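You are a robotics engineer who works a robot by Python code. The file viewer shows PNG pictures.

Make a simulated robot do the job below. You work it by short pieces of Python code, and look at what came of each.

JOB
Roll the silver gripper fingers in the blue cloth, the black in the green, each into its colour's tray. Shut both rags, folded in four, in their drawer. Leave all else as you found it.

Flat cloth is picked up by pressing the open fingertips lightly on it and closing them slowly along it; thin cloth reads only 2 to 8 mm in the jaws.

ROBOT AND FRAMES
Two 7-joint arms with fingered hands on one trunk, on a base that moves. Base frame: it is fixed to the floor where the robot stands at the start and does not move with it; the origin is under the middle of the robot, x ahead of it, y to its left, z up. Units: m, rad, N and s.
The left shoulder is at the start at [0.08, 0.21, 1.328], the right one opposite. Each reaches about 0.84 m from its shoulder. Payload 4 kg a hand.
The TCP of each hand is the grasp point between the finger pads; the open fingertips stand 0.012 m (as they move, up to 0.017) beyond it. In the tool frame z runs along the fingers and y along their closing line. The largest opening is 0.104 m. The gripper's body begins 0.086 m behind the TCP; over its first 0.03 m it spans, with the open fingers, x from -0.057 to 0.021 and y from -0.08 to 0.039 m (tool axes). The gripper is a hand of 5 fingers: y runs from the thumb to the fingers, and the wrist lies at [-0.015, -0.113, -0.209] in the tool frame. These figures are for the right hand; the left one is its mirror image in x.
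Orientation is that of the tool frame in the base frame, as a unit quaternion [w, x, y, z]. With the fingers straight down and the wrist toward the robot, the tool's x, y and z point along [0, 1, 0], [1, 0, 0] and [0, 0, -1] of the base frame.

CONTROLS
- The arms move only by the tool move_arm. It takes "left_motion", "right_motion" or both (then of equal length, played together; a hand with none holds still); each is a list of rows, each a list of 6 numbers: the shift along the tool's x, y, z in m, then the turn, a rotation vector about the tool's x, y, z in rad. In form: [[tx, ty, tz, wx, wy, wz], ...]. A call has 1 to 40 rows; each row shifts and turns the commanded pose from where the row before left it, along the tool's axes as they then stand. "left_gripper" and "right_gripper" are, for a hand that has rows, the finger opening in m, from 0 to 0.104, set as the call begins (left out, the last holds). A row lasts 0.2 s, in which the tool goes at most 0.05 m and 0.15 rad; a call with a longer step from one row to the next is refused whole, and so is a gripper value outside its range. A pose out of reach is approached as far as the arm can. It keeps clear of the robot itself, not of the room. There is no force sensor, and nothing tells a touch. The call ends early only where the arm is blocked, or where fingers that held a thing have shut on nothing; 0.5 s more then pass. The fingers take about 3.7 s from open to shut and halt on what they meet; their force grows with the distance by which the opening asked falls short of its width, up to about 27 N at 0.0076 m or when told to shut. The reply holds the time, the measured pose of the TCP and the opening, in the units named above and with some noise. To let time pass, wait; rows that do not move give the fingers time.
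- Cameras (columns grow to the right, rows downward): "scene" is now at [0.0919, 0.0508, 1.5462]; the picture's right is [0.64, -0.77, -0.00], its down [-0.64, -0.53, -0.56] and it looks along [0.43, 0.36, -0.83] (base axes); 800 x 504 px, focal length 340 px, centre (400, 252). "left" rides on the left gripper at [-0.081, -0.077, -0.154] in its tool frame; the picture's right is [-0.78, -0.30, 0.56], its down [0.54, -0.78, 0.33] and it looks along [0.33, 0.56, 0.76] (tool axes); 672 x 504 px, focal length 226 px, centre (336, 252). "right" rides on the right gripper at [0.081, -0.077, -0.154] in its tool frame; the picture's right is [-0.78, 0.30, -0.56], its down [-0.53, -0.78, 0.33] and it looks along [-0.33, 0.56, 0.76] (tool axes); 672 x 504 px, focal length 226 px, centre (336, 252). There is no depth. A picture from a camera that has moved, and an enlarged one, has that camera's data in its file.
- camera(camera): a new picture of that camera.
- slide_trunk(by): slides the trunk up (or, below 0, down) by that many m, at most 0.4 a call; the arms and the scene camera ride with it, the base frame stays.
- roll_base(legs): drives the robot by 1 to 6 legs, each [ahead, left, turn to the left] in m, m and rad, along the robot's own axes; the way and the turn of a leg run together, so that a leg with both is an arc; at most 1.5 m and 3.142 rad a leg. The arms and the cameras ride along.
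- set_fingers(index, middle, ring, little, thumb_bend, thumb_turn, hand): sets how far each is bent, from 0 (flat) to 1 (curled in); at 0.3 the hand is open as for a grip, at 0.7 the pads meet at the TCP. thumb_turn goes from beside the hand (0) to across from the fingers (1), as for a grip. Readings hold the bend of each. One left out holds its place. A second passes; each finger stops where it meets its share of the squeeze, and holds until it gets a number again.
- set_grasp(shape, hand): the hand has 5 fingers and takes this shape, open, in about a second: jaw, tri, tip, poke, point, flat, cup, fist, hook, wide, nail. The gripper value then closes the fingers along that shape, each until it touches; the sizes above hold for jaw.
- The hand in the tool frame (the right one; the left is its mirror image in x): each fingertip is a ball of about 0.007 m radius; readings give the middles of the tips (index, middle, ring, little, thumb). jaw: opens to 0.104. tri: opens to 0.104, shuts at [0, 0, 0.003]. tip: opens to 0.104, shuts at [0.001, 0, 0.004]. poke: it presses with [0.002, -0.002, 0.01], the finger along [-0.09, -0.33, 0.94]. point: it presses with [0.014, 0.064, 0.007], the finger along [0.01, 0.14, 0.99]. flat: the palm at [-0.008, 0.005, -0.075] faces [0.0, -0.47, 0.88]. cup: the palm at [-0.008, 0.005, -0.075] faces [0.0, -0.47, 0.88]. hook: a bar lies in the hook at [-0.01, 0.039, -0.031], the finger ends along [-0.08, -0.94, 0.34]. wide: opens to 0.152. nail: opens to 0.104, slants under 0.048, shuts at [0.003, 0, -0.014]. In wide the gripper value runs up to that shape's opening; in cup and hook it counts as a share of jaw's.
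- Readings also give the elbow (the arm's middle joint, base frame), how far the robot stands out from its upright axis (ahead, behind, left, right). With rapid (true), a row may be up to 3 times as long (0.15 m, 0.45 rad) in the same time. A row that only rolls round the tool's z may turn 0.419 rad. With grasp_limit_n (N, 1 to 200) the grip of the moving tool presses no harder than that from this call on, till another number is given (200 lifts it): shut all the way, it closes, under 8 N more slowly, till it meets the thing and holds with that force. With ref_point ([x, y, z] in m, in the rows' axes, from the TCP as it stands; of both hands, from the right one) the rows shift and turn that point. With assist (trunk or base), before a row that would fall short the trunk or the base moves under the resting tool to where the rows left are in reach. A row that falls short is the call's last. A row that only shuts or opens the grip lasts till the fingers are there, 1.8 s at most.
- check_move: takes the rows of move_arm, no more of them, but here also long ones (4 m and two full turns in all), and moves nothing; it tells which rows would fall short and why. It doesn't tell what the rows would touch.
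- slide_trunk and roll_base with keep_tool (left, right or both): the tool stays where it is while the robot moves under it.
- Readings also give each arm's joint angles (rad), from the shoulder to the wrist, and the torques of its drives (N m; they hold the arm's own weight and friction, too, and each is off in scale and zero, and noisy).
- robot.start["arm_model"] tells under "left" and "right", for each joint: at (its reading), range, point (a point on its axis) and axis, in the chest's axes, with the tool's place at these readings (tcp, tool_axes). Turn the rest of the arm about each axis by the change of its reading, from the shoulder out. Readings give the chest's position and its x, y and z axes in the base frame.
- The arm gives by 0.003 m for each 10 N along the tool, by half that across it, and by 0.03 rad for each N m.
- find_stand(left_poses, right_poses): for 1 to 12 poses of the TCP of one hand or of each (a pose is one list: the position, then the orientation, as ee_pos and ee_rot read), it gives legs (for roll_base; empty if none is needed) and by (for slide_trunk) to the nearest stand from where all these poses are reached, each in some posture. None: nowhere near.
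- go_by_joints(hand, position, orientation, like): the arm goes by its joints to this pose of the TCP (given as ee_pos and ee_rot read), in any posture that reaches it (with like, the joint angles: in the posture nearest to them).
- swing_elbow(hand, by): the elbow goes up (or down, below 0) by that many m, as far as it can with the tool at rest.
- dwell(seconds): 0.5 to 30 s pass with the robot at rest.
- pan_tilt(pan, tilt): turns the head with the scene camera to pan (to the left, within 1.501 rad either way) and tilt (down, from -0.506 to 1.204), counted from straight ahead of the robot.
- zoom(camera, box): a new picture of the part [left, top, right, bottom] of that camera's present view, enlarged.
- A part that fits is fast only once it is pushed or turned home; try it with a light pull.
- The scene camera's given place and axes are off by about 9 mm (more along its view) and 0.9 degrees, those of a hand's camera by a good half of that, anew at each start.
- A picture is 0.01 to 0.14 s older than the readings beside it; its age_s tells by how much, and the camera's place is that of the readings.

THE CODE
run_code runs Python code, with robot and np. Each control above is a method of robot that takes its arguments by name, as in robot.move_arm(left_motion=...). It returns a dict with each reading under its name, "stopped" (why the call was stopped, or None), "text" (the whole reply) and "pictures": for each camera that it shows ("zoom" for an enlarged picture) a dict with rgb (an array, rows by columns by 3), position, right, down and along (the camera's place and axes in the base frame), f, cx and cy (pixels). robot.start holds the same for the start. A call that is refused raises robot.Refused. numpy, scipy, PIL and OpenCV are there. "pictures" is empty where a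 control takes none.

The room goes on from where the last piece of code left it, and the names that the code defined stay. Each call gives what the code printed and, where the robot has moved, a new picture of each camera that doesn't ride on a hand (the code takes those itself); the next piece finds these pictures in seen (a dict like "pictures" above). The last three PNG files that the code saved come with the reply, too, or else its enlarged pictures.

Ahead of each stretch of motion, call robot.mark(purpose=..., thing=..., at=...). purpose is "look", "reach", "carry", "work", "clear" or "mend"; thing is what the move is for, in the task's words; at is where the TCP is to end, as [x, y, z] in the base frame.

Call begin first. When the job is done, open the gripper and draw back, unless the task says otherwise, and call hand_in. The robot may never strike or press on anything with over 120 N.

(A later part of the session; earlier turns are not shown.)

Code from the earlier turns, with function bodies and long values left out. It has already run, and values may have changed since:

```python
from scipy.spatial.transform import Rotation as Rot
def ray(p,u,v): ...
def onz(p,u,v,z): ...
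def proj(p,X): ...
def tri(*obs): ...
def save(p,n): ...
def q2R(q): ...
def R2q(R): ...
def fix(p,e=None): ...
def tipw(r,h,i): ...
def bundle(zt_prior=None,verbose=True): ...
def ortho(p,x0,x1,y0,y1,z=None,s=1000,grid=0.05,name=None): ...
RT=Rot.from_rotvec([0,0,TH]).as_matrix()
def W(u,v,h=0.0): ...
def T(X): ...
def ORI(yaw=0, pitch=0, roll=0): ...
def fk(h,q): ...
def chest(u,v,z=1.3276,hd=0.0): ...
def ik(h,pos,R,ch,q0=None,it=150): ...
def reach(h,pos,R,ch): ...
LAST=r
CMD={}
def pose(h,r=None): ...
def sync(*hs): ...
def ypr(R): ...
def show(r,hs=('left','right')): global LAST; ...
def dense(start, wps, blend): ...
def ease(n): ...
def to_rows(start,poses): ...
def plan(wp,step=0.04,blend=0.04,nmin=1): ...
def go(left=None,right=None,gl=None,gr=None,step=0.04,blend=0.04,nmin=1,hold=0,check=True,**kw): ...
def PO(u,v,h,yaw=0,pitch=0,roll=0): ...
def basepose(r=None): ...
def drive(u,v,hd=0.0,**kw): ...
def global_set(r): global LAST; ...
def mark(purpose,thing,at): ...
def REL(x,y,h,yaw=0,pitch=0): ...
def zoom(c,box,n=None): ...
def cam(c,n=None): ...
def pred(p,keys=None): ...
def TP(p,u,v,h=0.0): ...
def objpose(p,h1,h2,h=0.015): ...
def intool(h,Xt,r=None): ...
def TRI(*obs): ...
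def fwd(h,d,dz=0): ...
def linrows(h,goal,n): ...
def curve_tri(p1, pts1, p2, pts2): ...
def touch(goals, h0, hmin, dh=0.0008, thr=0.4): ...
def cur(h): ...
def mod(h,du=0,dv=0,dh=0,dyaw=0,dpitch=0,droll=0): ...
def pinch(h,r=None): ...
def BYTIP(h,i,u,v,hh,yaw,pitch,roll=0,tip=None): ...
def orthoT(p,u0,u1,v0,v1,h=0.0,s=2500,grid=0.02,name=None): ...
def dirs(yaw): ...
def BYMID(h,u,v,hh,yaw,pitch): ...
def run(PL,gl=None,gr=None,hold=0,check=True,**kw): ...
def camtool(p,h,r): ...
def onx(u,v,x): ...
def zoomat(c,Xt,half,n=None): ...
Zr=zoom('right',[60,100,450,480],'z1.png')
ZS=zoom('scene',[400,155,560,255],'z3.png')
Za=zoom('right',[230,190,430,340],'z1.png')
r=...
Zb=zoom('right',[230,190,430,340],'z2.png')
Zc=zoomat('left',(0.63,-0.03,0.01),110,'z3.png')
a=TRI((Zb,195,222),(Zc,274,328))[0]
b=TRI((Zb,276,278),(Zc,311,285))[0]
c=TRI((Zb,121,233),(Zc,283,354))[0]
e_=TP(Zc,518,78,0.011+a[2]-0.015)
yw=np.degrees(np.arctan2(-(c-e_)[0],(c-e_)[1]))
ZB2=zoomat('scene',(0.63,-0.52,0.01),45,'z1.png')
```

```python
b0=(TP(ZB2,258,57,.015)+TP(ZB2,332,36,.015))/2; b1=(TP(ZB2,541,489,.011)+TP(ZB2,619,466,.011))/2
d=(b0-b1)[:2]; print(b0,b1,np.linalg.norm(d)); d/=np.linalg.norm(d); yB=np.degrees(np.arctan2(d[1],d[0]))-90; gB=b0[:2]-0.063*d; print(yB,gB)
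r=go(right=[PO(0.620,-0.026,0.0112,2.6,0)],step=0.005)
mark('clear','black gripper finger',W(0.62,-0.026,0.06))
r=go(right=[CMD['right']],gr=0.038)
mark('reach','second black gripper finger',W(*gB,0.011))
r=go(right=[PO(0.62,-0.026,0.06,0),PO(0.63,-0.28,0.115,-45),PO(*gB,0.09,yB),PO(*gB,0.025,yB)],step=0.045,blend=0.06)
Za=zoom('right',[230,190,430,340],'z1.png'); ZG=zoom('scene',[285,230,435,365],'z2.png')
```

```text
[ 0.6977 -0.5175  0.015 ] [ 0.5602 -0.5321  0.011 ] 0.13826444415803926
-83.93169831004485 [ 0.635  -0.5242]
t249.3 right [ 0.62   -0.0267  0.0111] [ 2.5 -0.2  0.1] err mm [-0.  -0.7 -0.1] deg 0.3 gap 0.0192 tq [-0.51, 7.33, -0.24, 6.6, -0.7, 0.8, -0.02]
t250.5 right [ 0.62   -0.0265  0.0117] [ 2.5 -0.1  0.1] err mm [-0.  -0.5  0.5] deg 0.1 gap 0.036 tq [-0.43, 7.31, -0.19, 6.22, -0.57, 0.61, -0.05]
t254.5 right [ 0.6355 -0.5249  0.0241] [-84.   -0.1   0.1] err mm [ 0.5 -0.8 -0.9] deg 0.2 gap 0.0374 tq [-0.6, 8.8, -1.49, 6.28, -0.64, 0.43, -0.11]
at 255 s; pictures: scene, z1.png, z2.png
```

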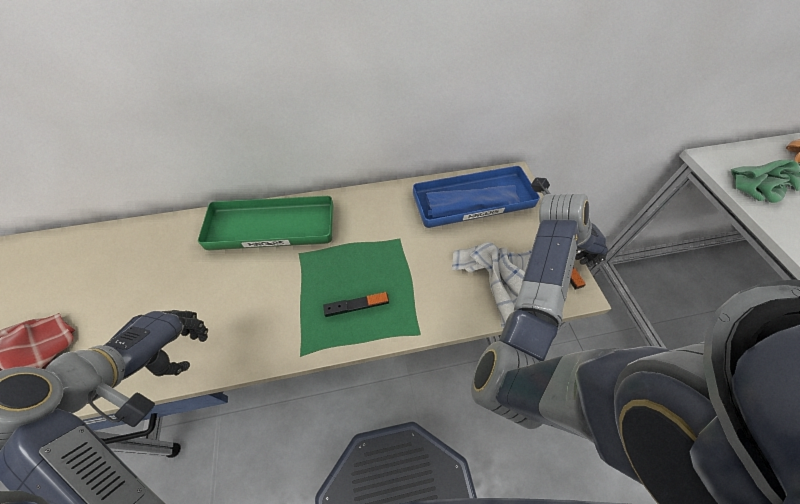

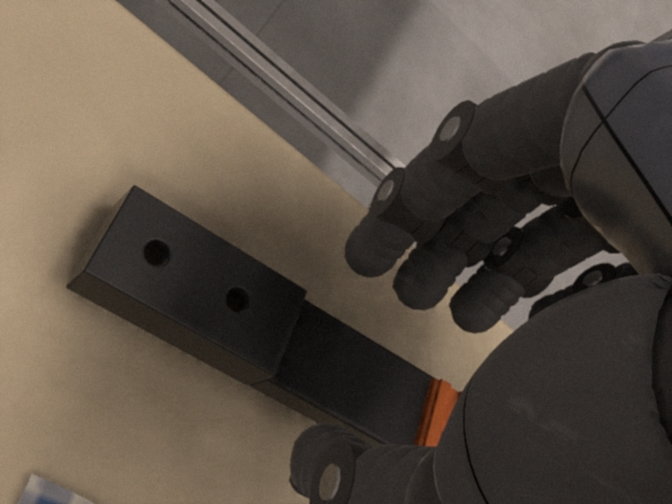

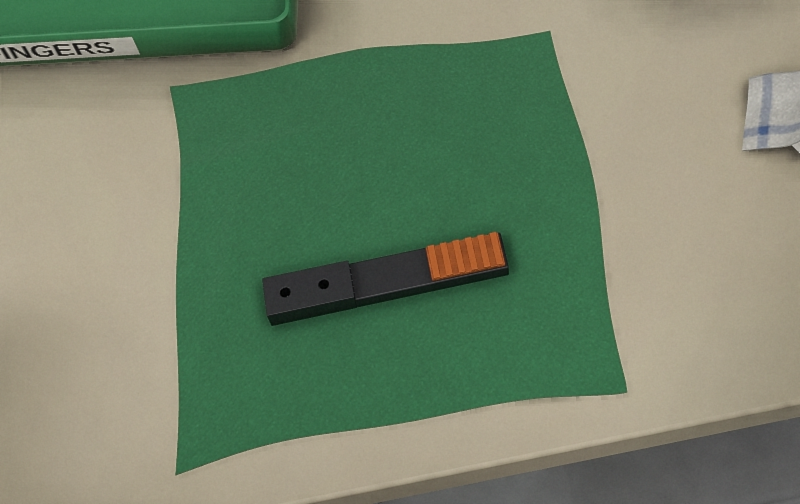

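```python
f0=TP(ZG,263,278,.015); f1=TP(ZG,501,232,.011); print('B1 far edge',f0,f1,np.degrees(np.arctan2(-(f0-f1)[0],(f0-f1)[1])))
print('B2',TP(Za,157,253,.015),TP(Za,238,299,.015))
print('corners',TP(ZG,176,475),TP(ZG,627,392),TP(ZG,170,86),TP(ZG,550,31),'near mid',TP(ZG,400,423))
r=go(right=[PO(*gB,0.011,yB)],step=0.007)
r=go(right=[CMD['right']],gr=0.0)
assert 0.014<r['right_finger_gap']<0.026
mark('carry','second black gripper finger',W(0.65,-0.026,0.019))
r=go(right=[PO(*gB,0.085,yB),PO(0.65,-0.28,0.115,-42,-8),PO(0.651,-0.026,0.075,3,-20),PO(0.651,-0.026,0.035,3,-20)],step=0.04,blend=0.06)
Zb=zoom('right',[200,170,440,350],'z1.png'); Zc=zoomat('left',(0.635,-0.03,0.015),75,'z2.png'); ZS=zoomat('scene',(0.635,-0.03,0.015),50,'z3.png')
print(r['right_fingertips'])
```

```text
B1 far edge [0.6276 0.0364 0.015 ] [ 0.6313 -0.1031  0.011 ] 1.5460118222630657
B2 [ 0.6864 -0.5174  0.015 ] [ 0.6648 -0.5201  0.015 ]
corners [0.5288 0.0934 0.    ] [ 0.5253 -0.1547  0.    ] [0.7822 0.0865 0.    ] [ 0.7766 -0.1626  0.    ] near mid [ 0.533  -0.0283  0.    ]
t255.5 right [ 0.6355 -0.5243  0.0103] [-84.   -0.1   0. ] err mm [ 0.5 -0.2 -0.7] deg 0.1 gap 0.0374 tq [-0.41, 8.31, -1.4, 5.81, -0.65, 0.59, -0.02]
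t256.9 right [ 0.6357 -0.5243  0.0102] [-83.9  -0.1   0.1] err mm [ 0.7 -0.1 -0.8] deg 0.2 gap 0.0192 tq [-0.4, 8.51, -1.45, 6.24, -0.71, 0.49, -0.07]
t260.8 right [ 0.6506 -0.0258  0.0355] [  3. -20.   0.] err mm [-0.4  0.2  0.5] deg 0.0 gap 0.0185 tq [0.1, 11.69, -0.42, 5.87, -0.21, 0.51, -0.05]
[[0.0062, 0.0172, 0.0038], [-0.0114, 0.0161, 0.0045], [-0.0277, 0.0164, -0.0001], [-0.0419, 0.0131, -0.0119], [0.0004, -0.018, 0.0028]]
at 261 s; pictures: scene, z1.png, z2.png, z3.png
```

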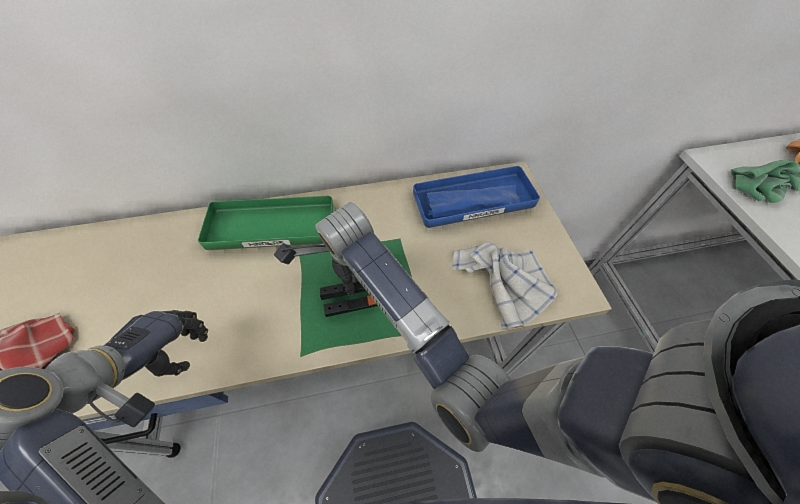

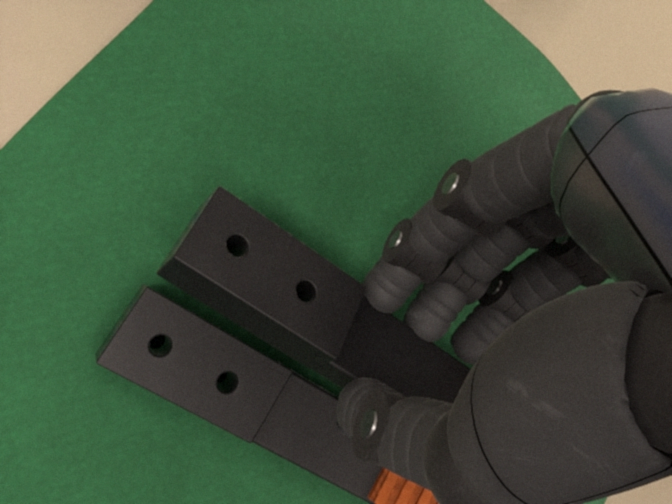

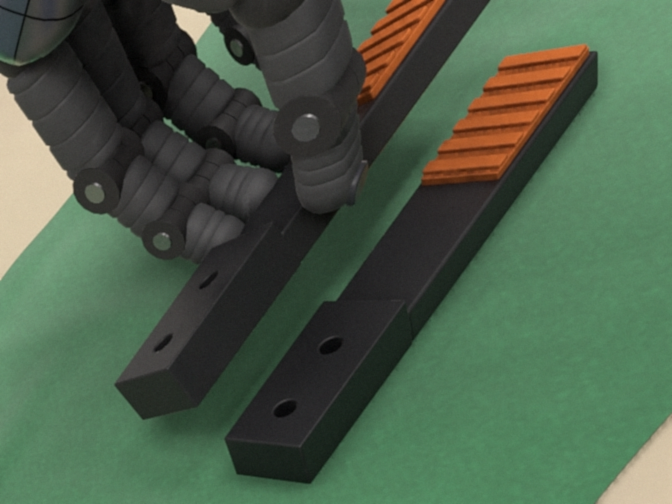

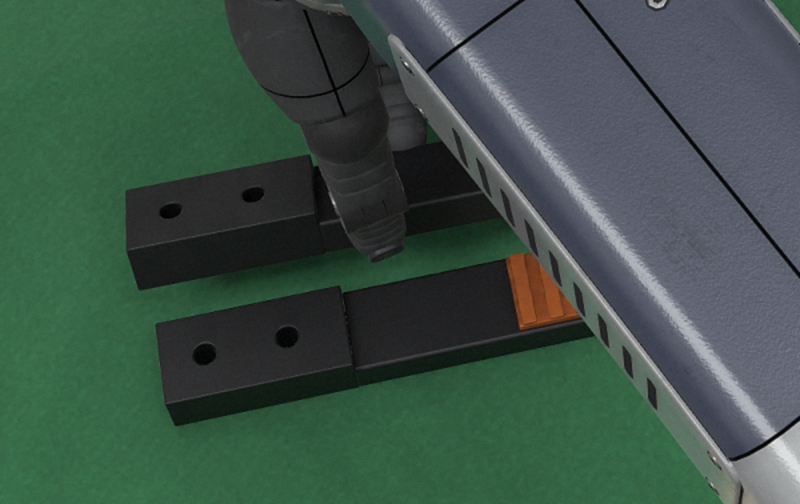

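```python
nb=TRI((Zb,157,272),(Zc,196,407),(ZS,138,291)); fb=TRI((Zc,141,419),(Zb,200,222))
print('near bottom',nb,'near top',TRI((Zb,174,257),(Zc,179,367),(ZS,127,248)),TRI((Zb,337,359),(Zc,276,222),(ZS,316,205)))
print('near bottom2',TP(ZS,495,216,nb[0][2]),TP(ZS,322,254,nb[0][2]))
print('B1 far',TRI((Zb,146,287),(Zc,225,439),(ZS,156,324)),TRI((Zb,291,375),(Zc,324,301),(ZS,341,286)))
```

```text
near bottom (array([0.6325, 0.0383, 0.0278]), [[-2.7, 1.9], [-0.6, 1.4], [2.1, -3.3]]) near top (array([0.6367, 0.0377, 0.0415]), [[-1.2, 4.8], [-8.4, 2.1], [4.2, 2.1]]) (array([ 0.6385, -0.0117,  0.0429]), [[-0.2, 0.8], [-4.7, 0.0], [2.4, 3.2]])
near bottom2 [ 0.6348 -0.057   0.0278] [ 0.6327 -0.0101  0.0278]
B1 far (array([0.6283, 0.0366, 0.014 ]), [[-0.8, 1.6], [-1.4, 1.1], [1.2, -1.2]]) (array([ 0.6292, -0.0132,  0.0146]), [[-0.5, 0.3], [-0.0, 0.1], [0.5, -0.7]])
at 261 s; pictures: none, as the robot has not moved
```

```python
r=go(right=[PO(0.650,-0.0275,0.0178,3,-20)],step=0.007)
mark('clear','second black gripper finger',W(0.65,-0.0275,0.06))
r=go(right=[PO(0.650,-0.0275,0.0203,3,-20)],gr=0.03,nmin=4)
cNL=np.array([0.5288,0.0934]); cNR=np.array([0.5253,-0.1547])
dl,_=dirs(-42); dr,_=dirs(42)
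tL=cNL+(0.007+0.0225)*dl; tR=cNR+(0.007+0.0225)*dr; print(tL,tR)
mark('reach','green cloth',W(*tR,0.008))
r=go(left=[PO(0.545,0.13,0.08,-38,2),PO(*tL,0.05,-42,0.7),PO(*tL,0.016,-42,0.7)],
     right=[PO(0.651,-0.03,0.055,5,-17),PO(0.56,-0.12,0.06,36,-2),PO(*tR,0.045,42,0.7),PO(*tR,0.016,42,0.7)],gl=0.03,step=0.03,blend=0.03)
Za=zoom('right',[180,170,440,400],'z1.png'); Zb=zoom('left',[232,170,492,400],'z2.png')
print(r['left_fingertips'],r['right_fingertips'])
```

```text
t261.9 right [ 0.6503 -0.0271  0.0182] [  2.9 -19.9   0. ] err mm [0.3 0.4 0.4] deg 0.2 gap 0.0185 tq [-0.7, 10.95, -0.8, 6.05, -0.26, 0.45, -0.02]
t264.1 right [ 0.6498 -0.0272  0.0205] [  2.9 -19.9   0. ] err mm [-0.2  0.3  0.2] deg 0.2 gap 0.0273 tq [-0.37, 10.91, -0.6, 5.89, -0.21, 0.41, -0.07]
[0.5507 0.0737] [ 0.5472 -0.135 ]
t267.3 left [0.5505 0.073  0.0164] [-41.8   0.7  -0.1] err mm [-0.3 -0.7  0.4] deg 0.2 gap 0.0294 tq [-0.14, 2.06, -0.03, 6.14, 0.53, 0.6, 0.05]
t267.3 right [ 0.5474 -0.1358  0.0161] [41.8  0.9  0.2] err mm [ 0.2 -0.9  0.1] deg 0.4 gap 0.0273 tq [-0.34, 2.76, 0.31, 6.54, 0.37, 0.68, -0.04]
[[-0.006, 0.0221, 0.0045], [0.0106, 0.0218, 0.0043], [0.0263, 0.0234, 0.0004], [0.0426, 0.0246, -0.0117], [-0.0001, -0.0234, 0.0031]] [[0.0058, 0.0221, 0.005], [-0.0112, 0.022, 0.004], [-0.0268, 0.0235, -0.0001], [-0.0423, 0.0231, -0.0121], [0.0, -0.0233, 0.003]]
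at 267 s; pictures: scene, z1.png, z2.png
```

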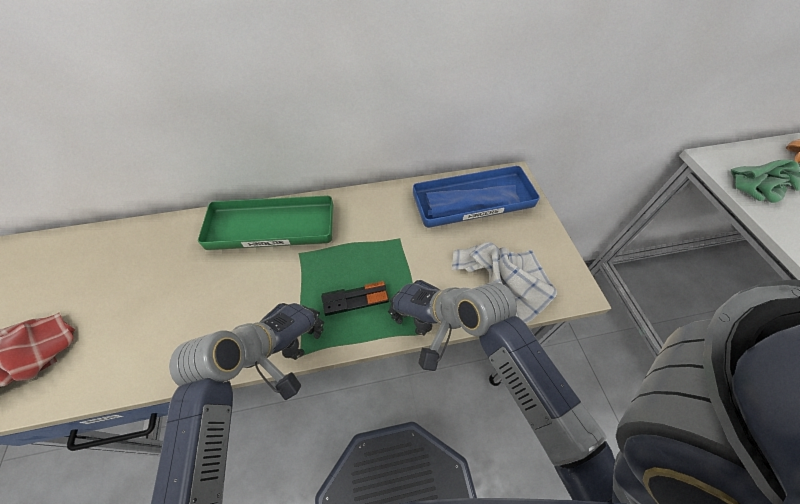

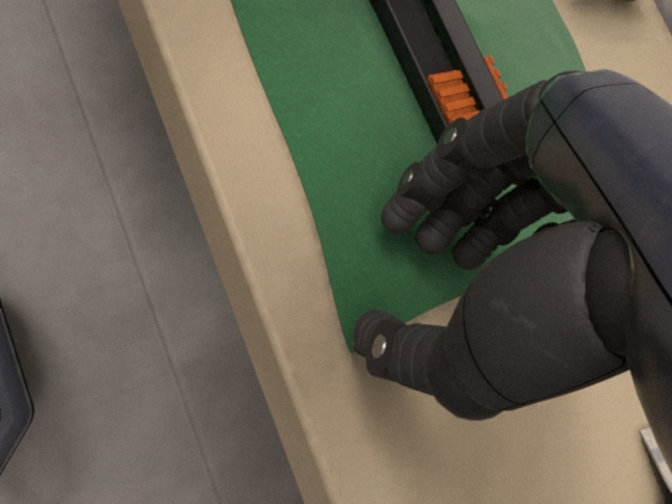

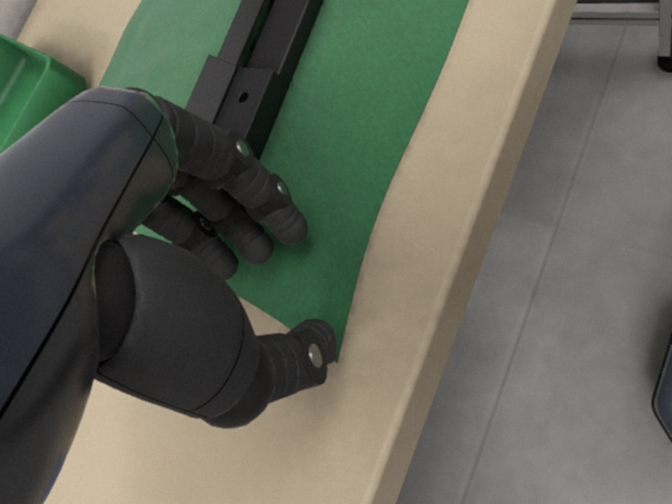

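```python
print(TP(Za,351,353),TP(Zb,338,362))
tL2=tL+0.003*dl; tR2=tR+0.003*dr+[0,0.0008]
r=go(left=[PO(*tL2,0.003,-42,0.9)],right=[PO(*tR2,0.0033,42,0.9)],step=0.006)
mark('work','green cloth',W(0.655,-0.13,0.028))
r=run({h:linrows(h,fwd(h,0.008,0.0),5) for h in ('left','right')},gl=0.0,gr=0.0,hold=3,grasp_limit_n=20)
print(pinch('left'),pinch('right'))
Za=zoom('right',[220,200,420,400],'z1.png'); Zb=zoom('left',[252,200,452,400],'z2.png')
```

```text
[ 0.5258 -0.1559  0.    ] [0.5299 0.0947 0.    ]
t268.4 left [0.5521 0.0709 0.0075] [-41.7   0.7   0.1] err mm [-0.8 -0.7  4.5] deg 0.4 gap 0.0304 tq [-0.44, 0.95, -0.42, 3.09, 0.0, 0.2, 0.0]
t268.4 right [ 0.5489 -0.1318  0.0081] [41.8  0.8  0.1] err mm [-0.5  0.4  4.8] deg 0.2 gap 0.0283 tq [-0.65, 1.3, -0.19, 3.55, -0.05, 0.24, -0.09]
t270.5 left [0.5583 0.0648 0.0072] [-41.8   0.9   0. ] err mm [-0.6 -1.5  4.2] deg 0.2 gap 0.0 tq [0.05, 0.91, 0.13, 3.66, 0.02, 0.46, -0.09]
t270.5 right [ 0.5549 -0.1259  0.008 ] [41.9  0.9  0.1] err mm [-0.5  0.9  4.7] deg 0.2 gap 0.0 tq [-0.19, 0.8, 0.37, 3.68, -0.24, 0.53, -0.16]
[0.0098 0.0097] [0.0123 0.0145]
at 271 s; pictures: scene, z1.png, z2.png
```

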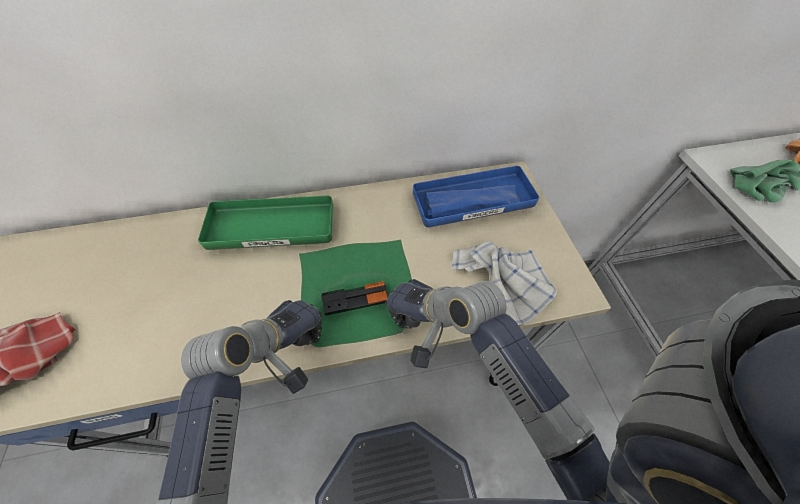

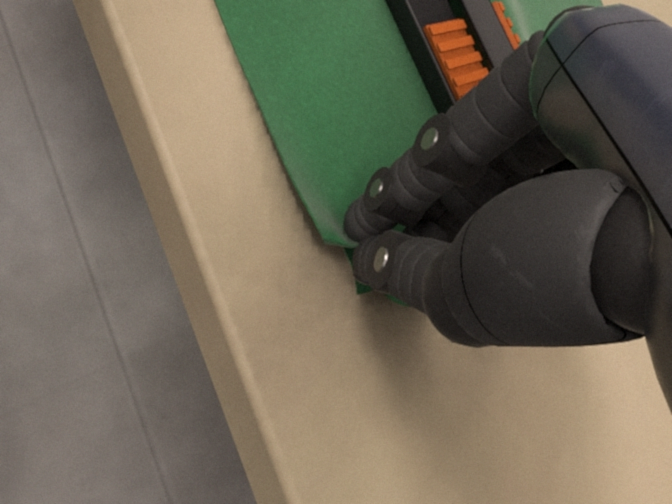

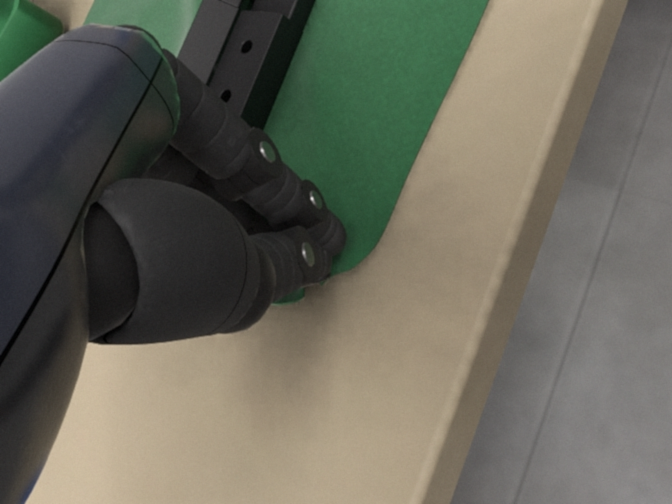

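```python
print(LAST['left_fingertips'],LAST['right_fingertips'])
Za=zoomat('right',(0.558,0.065,0.008),60,'z1.png'); Zb=zoom('left',[300,260,400,350],'z2.png'); ZS=zoomat('scene',(0.56,0.06,0.008),30,'z3.png')
```

```text
[[-0.0058, 0.002, 0.0044], [0.0128, -0.0009, 0.0033], [0.0282, 0.0004, 0.0015], [0.0431, 0.0016, -0.0128], [0.0032, -0.0019, 0.0035]] [[0.0074, 0.0025, 0.0043], [-0.0131, 0.0016, 0.0043], [-0.0279, 0.0005, -0.0008], [-0.0426, 0.0022, -0.0121], [-0.0011, -0.0064, 0.0034]]
at 271 s; pictures: z1.png, z2.png, z3.png
```

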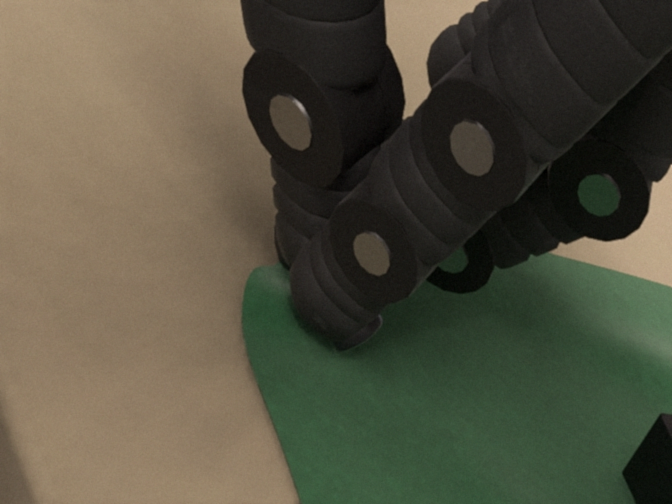

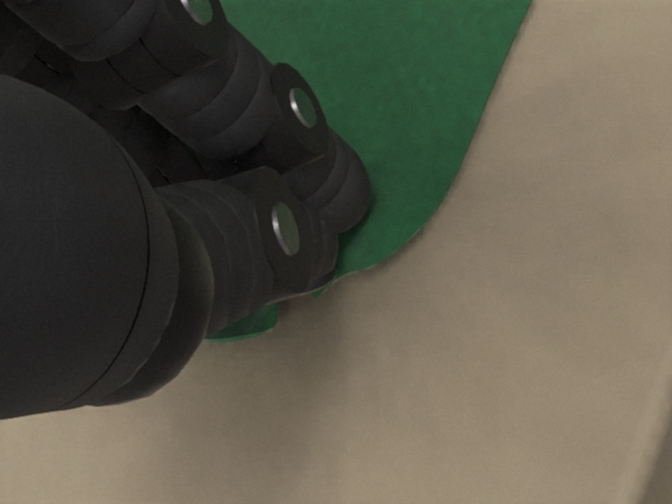

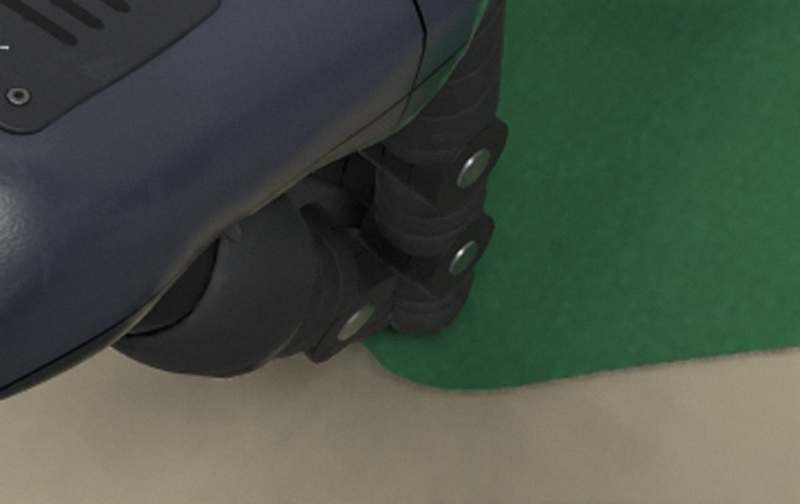

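```python
def ROTV(pose_,deg,u,v,hh):
    # the pose turned about the table's left axis (deg>0: top goes ahead), placed at u,v,h
    return (W(u,v,hh),Rot.from_rotvec(RT@np.array([0,np.radians(deg),0])).as_matrix()@pose_[1])
GL,GR=CMD['left'],CMD['right']
r=go(left=[ROTV(GL,5,0.566,0.068,0.036)],right=[ROTV(GR,5,0.563,-0.129,0.036)],step=0.01)
print(pinch('left'),pinch('right'))
Za=cam('right','z1.png'); Zb=cam('left','z2.png')
```

```text
t272.8 left [0.5655 0.0668 0.036 ] [-41.7  -2.6  -3. ] err mm [-0.5 -1.2 -0. ] deg 0.4 gap 0.0 tq [-0.17, 3.16, 0.07, 5.73, 0.54, 0.59, 0.02]
t272.8 right [ 0.5635 -0.1292  0.0362] [41.8 -2.8  3.2] err mm [ 0.5 -0.2  0.2] deg 0.1 gap 0.0 tq [-0.3, 3.72, 0.17, 6.16, 0.39, 0.6, -0.07]
[0.0118 0.0124] [0.0125 0.0145]
at 274 s; pictures: scene, z1.png, z2.png
```

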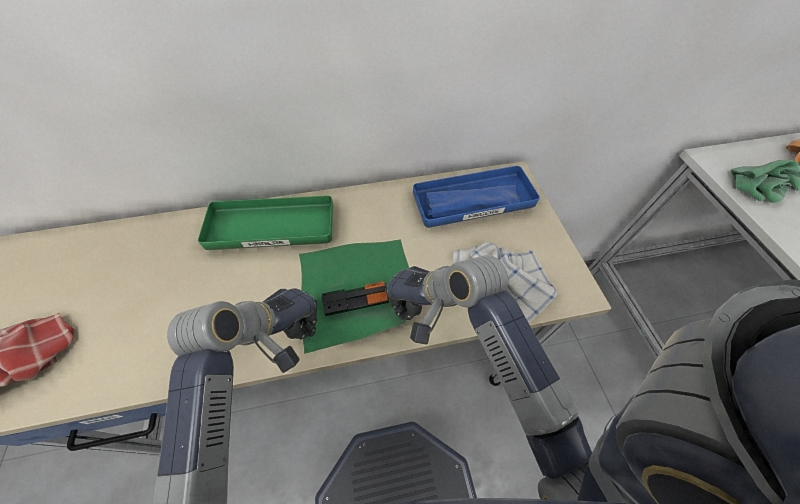

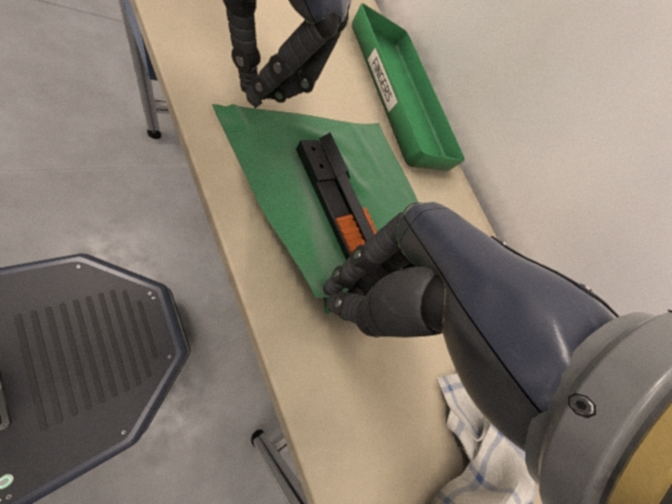

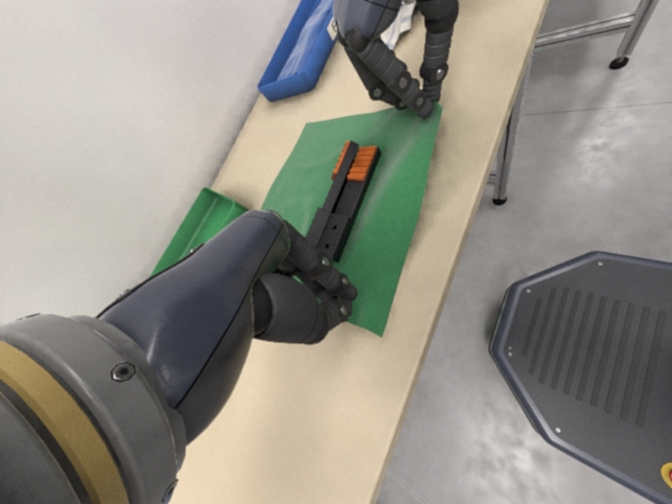

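```python
Za=zoom('right',[200,80,420,300],'z1.png'); Zb=zoom('left',[270,90,460,350],'z2.png'); ZS=zoom('scene',[290,260,420,360],'z3.png')
```

```text
at 276 s; pictures: z1.png, z2.png, z3.png
```

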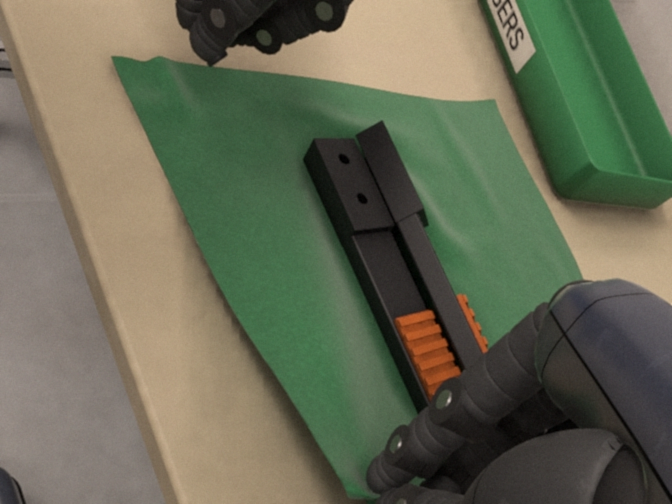

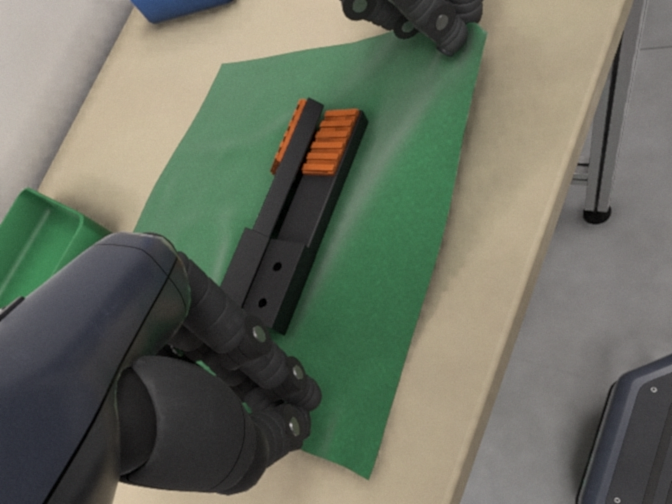

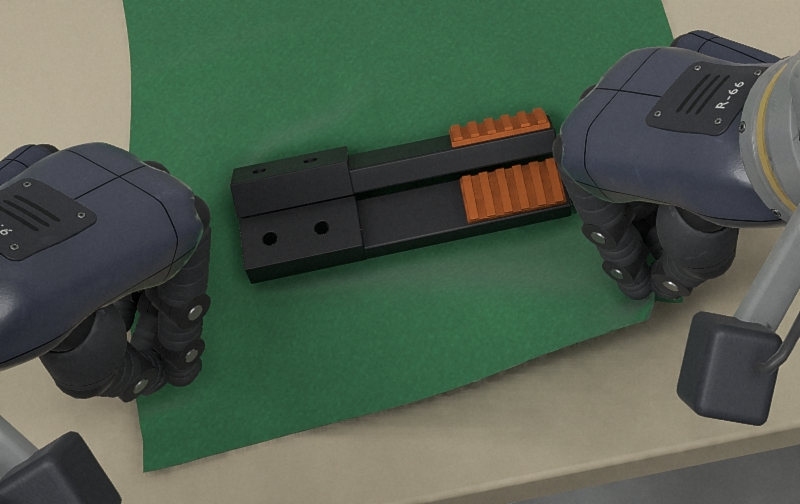

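```python
print('upper top',TRI((Za,382,121),(ZS,232,186)),TRI((Za,423,208),(ZS,348,163),(Zb,246,228)))
print('upper bottom',TRI((Za,356,137),(ZS,241,217)),TRI((Za,395,222),(ZS,353,194),(Zb,270,237)))
print('B1',TRI((Za,344,159),(ZS,269,239),(Zb,262,303)),TRI((Za,362,199),(ZS,321,228),(Zb,277,267)))
print('corner',TRI((Za,111,56),(ZS,144,472),(Zb,370,479)))
for o in curve_tri(ZS,[(230,452),(330,425),(430,396),(530,361),(620,328)],Zb,[(370,479),(395,385),(420,300),(445,235),(465,140),(478,70),(486,35)]): print(o)
```

```text
upper top (array([0.64  , 0.0365, 0.0274]), [[-1.4, -0.4], [0.7, -1.4]]) (array([ 0.6424, -0.0119,  0.0263]), [[-1.3, -0.2], [-1.5, -2.7], [1.7, -0.8]])
upper bottom (array([0.6299, 0.0355, 0.017 ]), [[-0.9, -0.2], [0.4, -0.9]]) (array([ 0.6316, -0.0122,  0.0167]), [[-0.3, -0.7], [0.1, -1.5], [1.1, 0.1]])
B1 (array([0.6197, 0.0254, 0.0139]), [[-0.9, -0.7], [-0.4, -2.6], [1.7, -0.1]]) (array([0.6204, 0.0032, 0.0136]), [[-0.8, -0.6], [-0.2, -2.3], [1.4, 0.0]])
corner (array([0.5344, 0.0852, 0.0007]), [[-0.6, 0.2], [-1.0, -1.3], [1.0, -0.3]])
(array([ 0.5388,  0.0523, -0.01  ]), np.float64(6.1))
(array([ 0.5417,  0.011 , -0.0095]), np.float64(6.5))
(array([ 0.5388, -0.0318,  0.0093]), np.float64(0.4))
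(array([ 0.5444, -0.0739,  0.0116]), np.float64(0.1))
(array([ 0.5498, -0.1125,  0.0145]), np.float64(0.2))
at 276 s; pictures: none, as the robot has not moved
```

```python
dl,_=dirs(-35); tL=np.array([0.5344,0.0852])+(0.009+0.028)*dl; print(tL)
mark('mend','green cloth',W(*tL,0.008))
r=go(left=[PO(*tL,0.028,-35,0.7)],gl=0.04,nmin=6)
r=go(left=[PO(*tL,0.003,-35,0.7)],step=0.009)
r=run({'left':linrows('left',fwd('left',0.008,0.0),7)},gl=0.0,hold=3,grasp_limit_n=16)
print(pinch('left'),r['left_fingertips'])
Za=zoomat('right',(0.565,0.06,0.008),60,'z1.png'); Zb=zoom('left',[252,200,452,400],'z2.png')
```

```text
[0.5647 0.064 ]
t278.2 left [0.5646 0.0628 0.0274] [-35.1   0.5  -0. ] err mm [-0.1 -1.2 -0.6] deg 0.2 gap 0.0403 tq [-0.37, 2.22, -0.28, 6.18, 0.32, 0.8, 0.06]
t279.5 left [0.5648 0.063  0.0072] [-35.1   0.8   0.2] err mm [ 0.1 -0.9  4.2] deg 0.3 gap 0.0409 tq [-0.04, 0.01, -0.19, 2.97, -0.15, 0.1, -0.01]
t282.0 left [0.5707 0.0591 0.0082] [-35.1   0.6   0.2] err mm [-0.5 -0.3  5.2] deg 0.2 gap 0.0 tq [-0.25, 0.28, -0.24, 2.45, 0.12, 0.32, -0.09]
[0.0137 0.0158] [[-0.0088, 0.0001, 0.0036], [0.0121, 0.0001, 0.0034], [0.0284, -0.0012, 0.0011], [0.043, 0.0024, -0.0114], [0.0002, -0.0102, 0.0041]]
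at 283 s; pictures: scene, z1.png, z2.png
```

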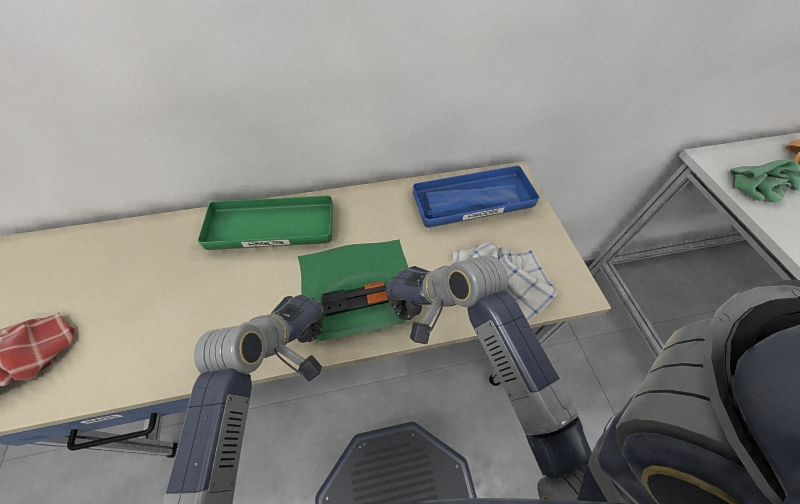

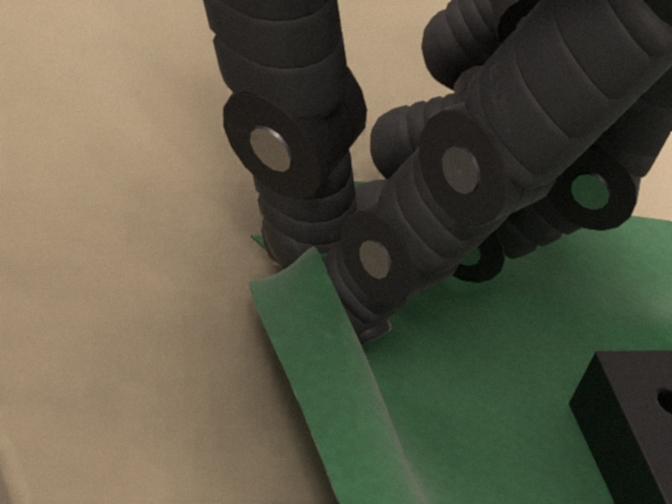

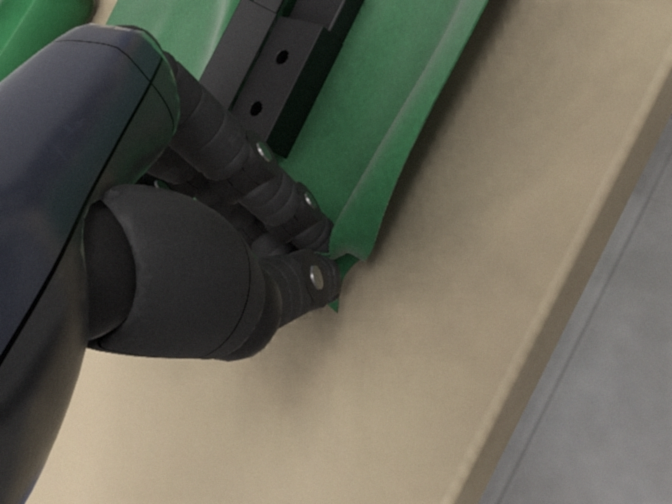

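```python
GL=(CMD['left'][0],ORI(-35,0.7))
mark('work','green cloth',W(0.65,-0.128,0.035))
r=go(left=[ROTV(GL,6,0.577,0.063,0.032),ROTV(GL,22,0.603,0.064,0.048),ROTV(GL,36,0.624,0.064,0.045),ROTV(GL,44,0.638,0.064,0.037)],
     right=[ROTV(GR,9,0.572,-0.128,0.044),ROTV(GR,23,0.605,-0.128,0.058),ROTV(GR,36,0.632,-0.128,0.051),ROTV(GR,44,0.650,-0.128,0.038)],step=0.016,blend=0.02)
print(pinch('left'),pinch('right'))
Za=cam('right','z1.png'); Zb=cam('left','z2.png'); ZS=zoom('scene',[280,250,430,350],'z3.png')
```

```text
t287.3 left [0.6371 0.0631 0.0368] [-26.8 -37.7 -23.3] err mm [-0.9 -0.9 -0.2] deg 0.2 gap 0.0 tq [0.14, 10.45, -0.13, 5.35, 0.26, -0.13, -0.03]
t287.3 right [ 0.6507 -0.1279  0.0379] [ 33.3 -34.7  27.7] err mm [ 0.7  0.1 -0.1] deg 0.3 gap 0.0 tq [0.4, 13.09, -0.45, 5.23, 0.42, -0.2, -0.17]
[0.0134 0.0132] [0.0109 0.0136]
at 287 s; pictures: scene, z1.png, z2.png, z3.png
```

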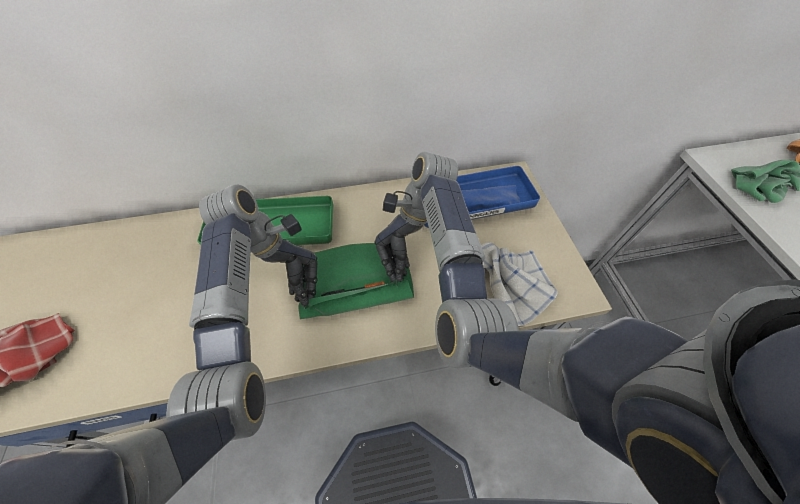

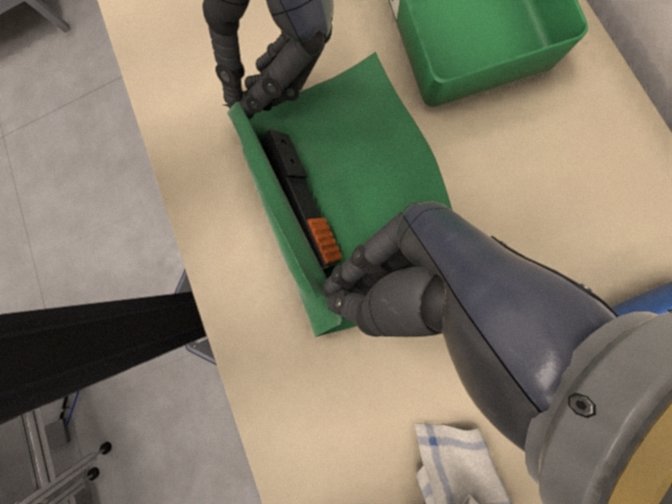

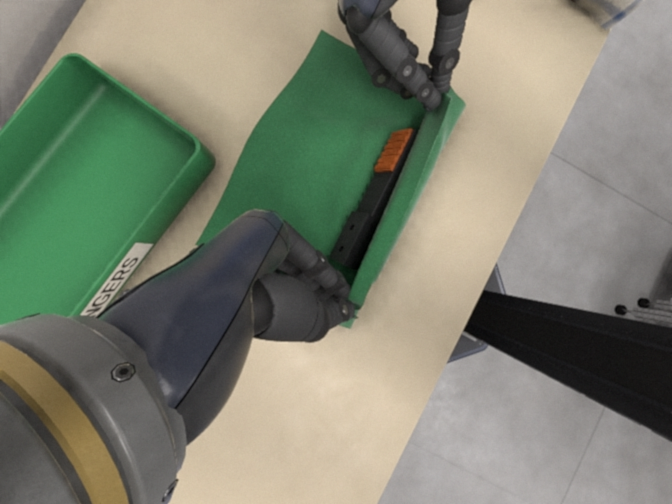

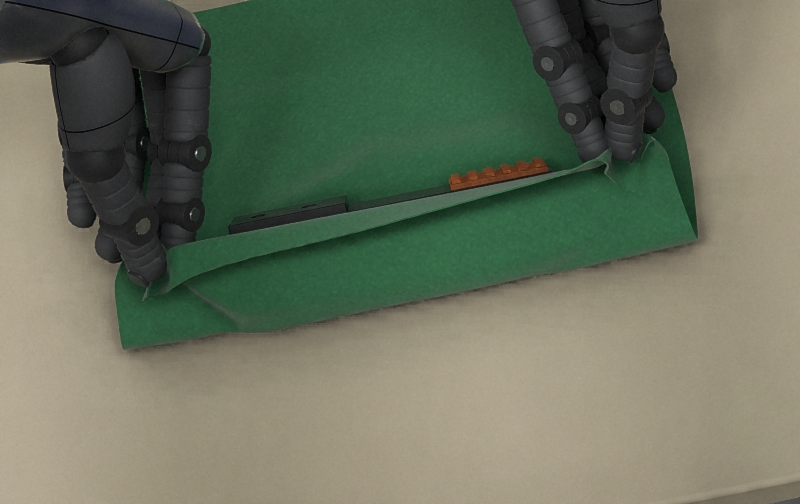

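```python
r=go(left=[ROTV(GL,47,0.650,0.064,0.034)],right=[ROTV(GR,47,0.665,-0.128,0.034)],step=0.008)
ZS=zoom('scene',[280,250,430,350],'z1.png')
r=go(left=[ROTV(GL,47,0.654,0.062,0.036)],right=[ROTV(GR,47,0.669,-0.126,0.036)],gl=0.02,gr=0.02,nmin=4)
Za=zoom('right',[180,60,420,340],'z2.png'); ZS=zoom('scene',[280,250,430,350],'z3.png')
```

```text
t288.5 left [0.6495 0.063  0.0345] [-25.6 -40.7 -24.5] err mm [-0.5 -1.   0.5] deg 0.3 gap 0.0 tq [0.23, 11.28, -0.02, 5.24, 0.21, -0.27, -0.01]
t288.5 right [ 0.6655 -0.1282  0.0341] [ 32.  -37.4  29.6] err mm [ 0.5 -0.2  0.1] deg 0.5 gap 0.0 tq [-0.29, 13.96, -0.52, 5.04, 0.29, -0.23, -0.09]
t290.4 left [0.6531 0.0616 0.0371] [-25.6 -40.7 -24.5] err mm [-0.9 -0.4  1.1] deg 0.3 gap 0.0206 tq [-0.06, 12.16, -0.01, 5.19, 0.5, -0.32, 0.0]
t290.4 right [ 0.6696 -0.1264  0.0359] [ 32.  -37.4  29.5] err mm [ 0.6 -0.4 -0.1] deg 0.4 gap 0.0189 tq [-0.39, 13.7, -0.5, 5.13, 0.58, -0.34, -0.09]
at 290 s; pictures: scene, z1.png, z2.png, z3.png
```

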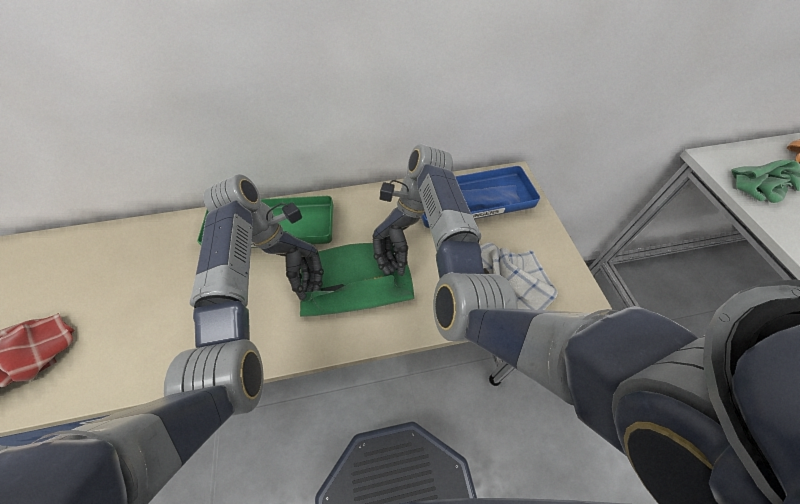

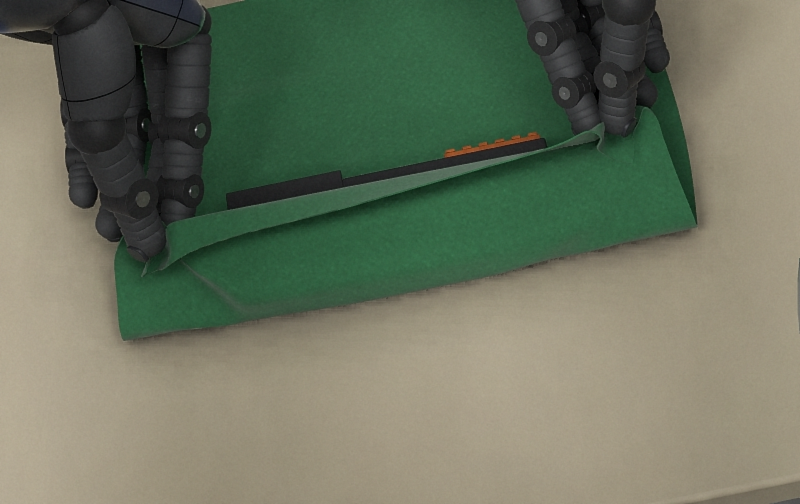

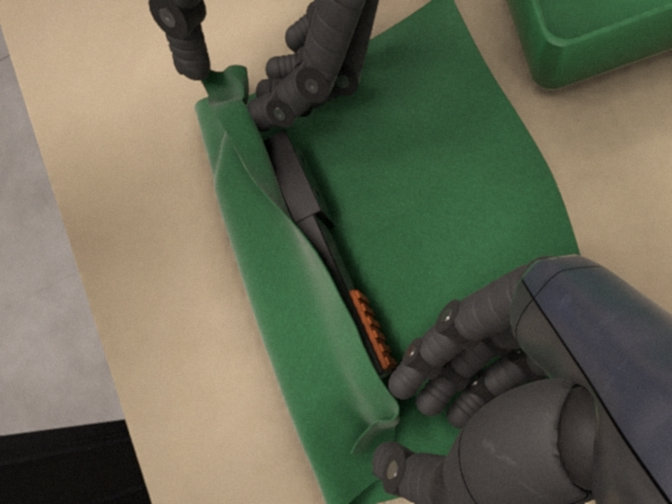

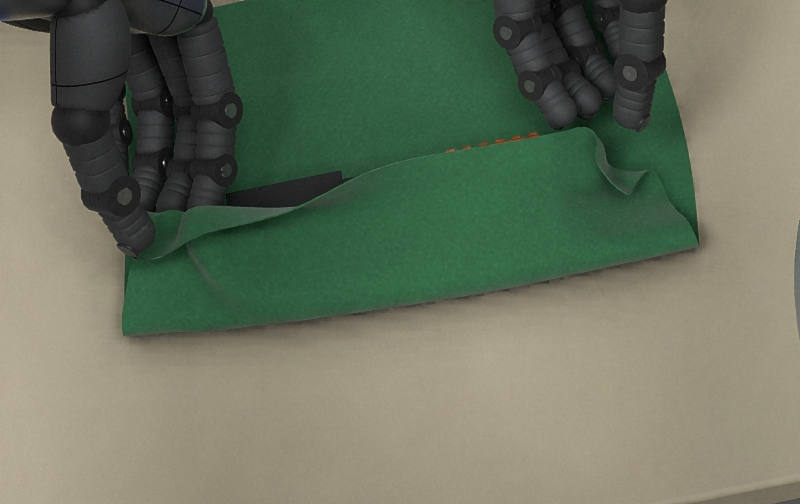

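```python
print([T(tipw(LAST,'left',i)) for i in (0,4)])
for o in curve_tri(ZS,[(188,240),(240,224),(295,210)],Za,[(215,125),(228,140),(250,175),(275,207),(295,222),(320,258)]): print(o)
print('B2',TRI((ZS,342,171),(Za,321,212)),TP(ZS,227,193,0.023),TP(ZS,540,132,0.022))
mark('work','green cloth',W(0.71,0.045,0.035))
r=go(left=[BYTIP('left',4,0.630,0.062,0.040,-22,-20,-10),BYTIP('left',4,0.632,0.048,0.028,-14,6),BYTIP('left',4,0.66,0.047,0.027,-10,10),BYTIP('left',4,0.69,0.047,0.024,-8,8)],
     right=[ROTV(GR,35,0.68,-0.132,0.06),PO(0.72,-0.15,0.075,15,-5)],step=0.022,blend=0.012)
Za=zoom('right',[60,0,400,400],'z2.png'); ZS=zoom('scene',[280,225,430,325],'z3.png')
```

```text
[array([0.6574, 0.0472, 0.0267]), array([0.6405, 0.072 , 0.0466])]
(array([0.6389, 0.0538, 0.0342]), np.float64(12.3))
(array([0.6404, 0.0316, 0.0374]), np.float64(0.2))
(array([0.6446, 0.0089, 0.0332]), np.float64(0.2))
B2 (array([ 0.6668, -0.0116,  0.0197]), [[-0.2, -0.1], [-0.0, 0.2]]) [0.664  0.0379 0.023 ] [ 0.6675 -0.0999  0.022 ]
t294.9 left [0.707  0.0447 0.0298] [-8.   7.9  0.3] err mm [-1.1 -0.2  0.6] deg 0.3 gap 0.0203 tq [-0.33, 6.27, -0.2, 6.34, -0.24, 1.04, 0.05]
t294.9 right [ 0.7205 -0.15    0.075 ] [14.9 -4.9  0.4] err mm [0.5 0.  0. ] deg 0.5 gap 0.0189 tq [-0.41, 9.56, -0.77, 5.94, 0.18, 0.69, -0.09]
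at 295 s; pictures: scene, z2.png, z3.png
```

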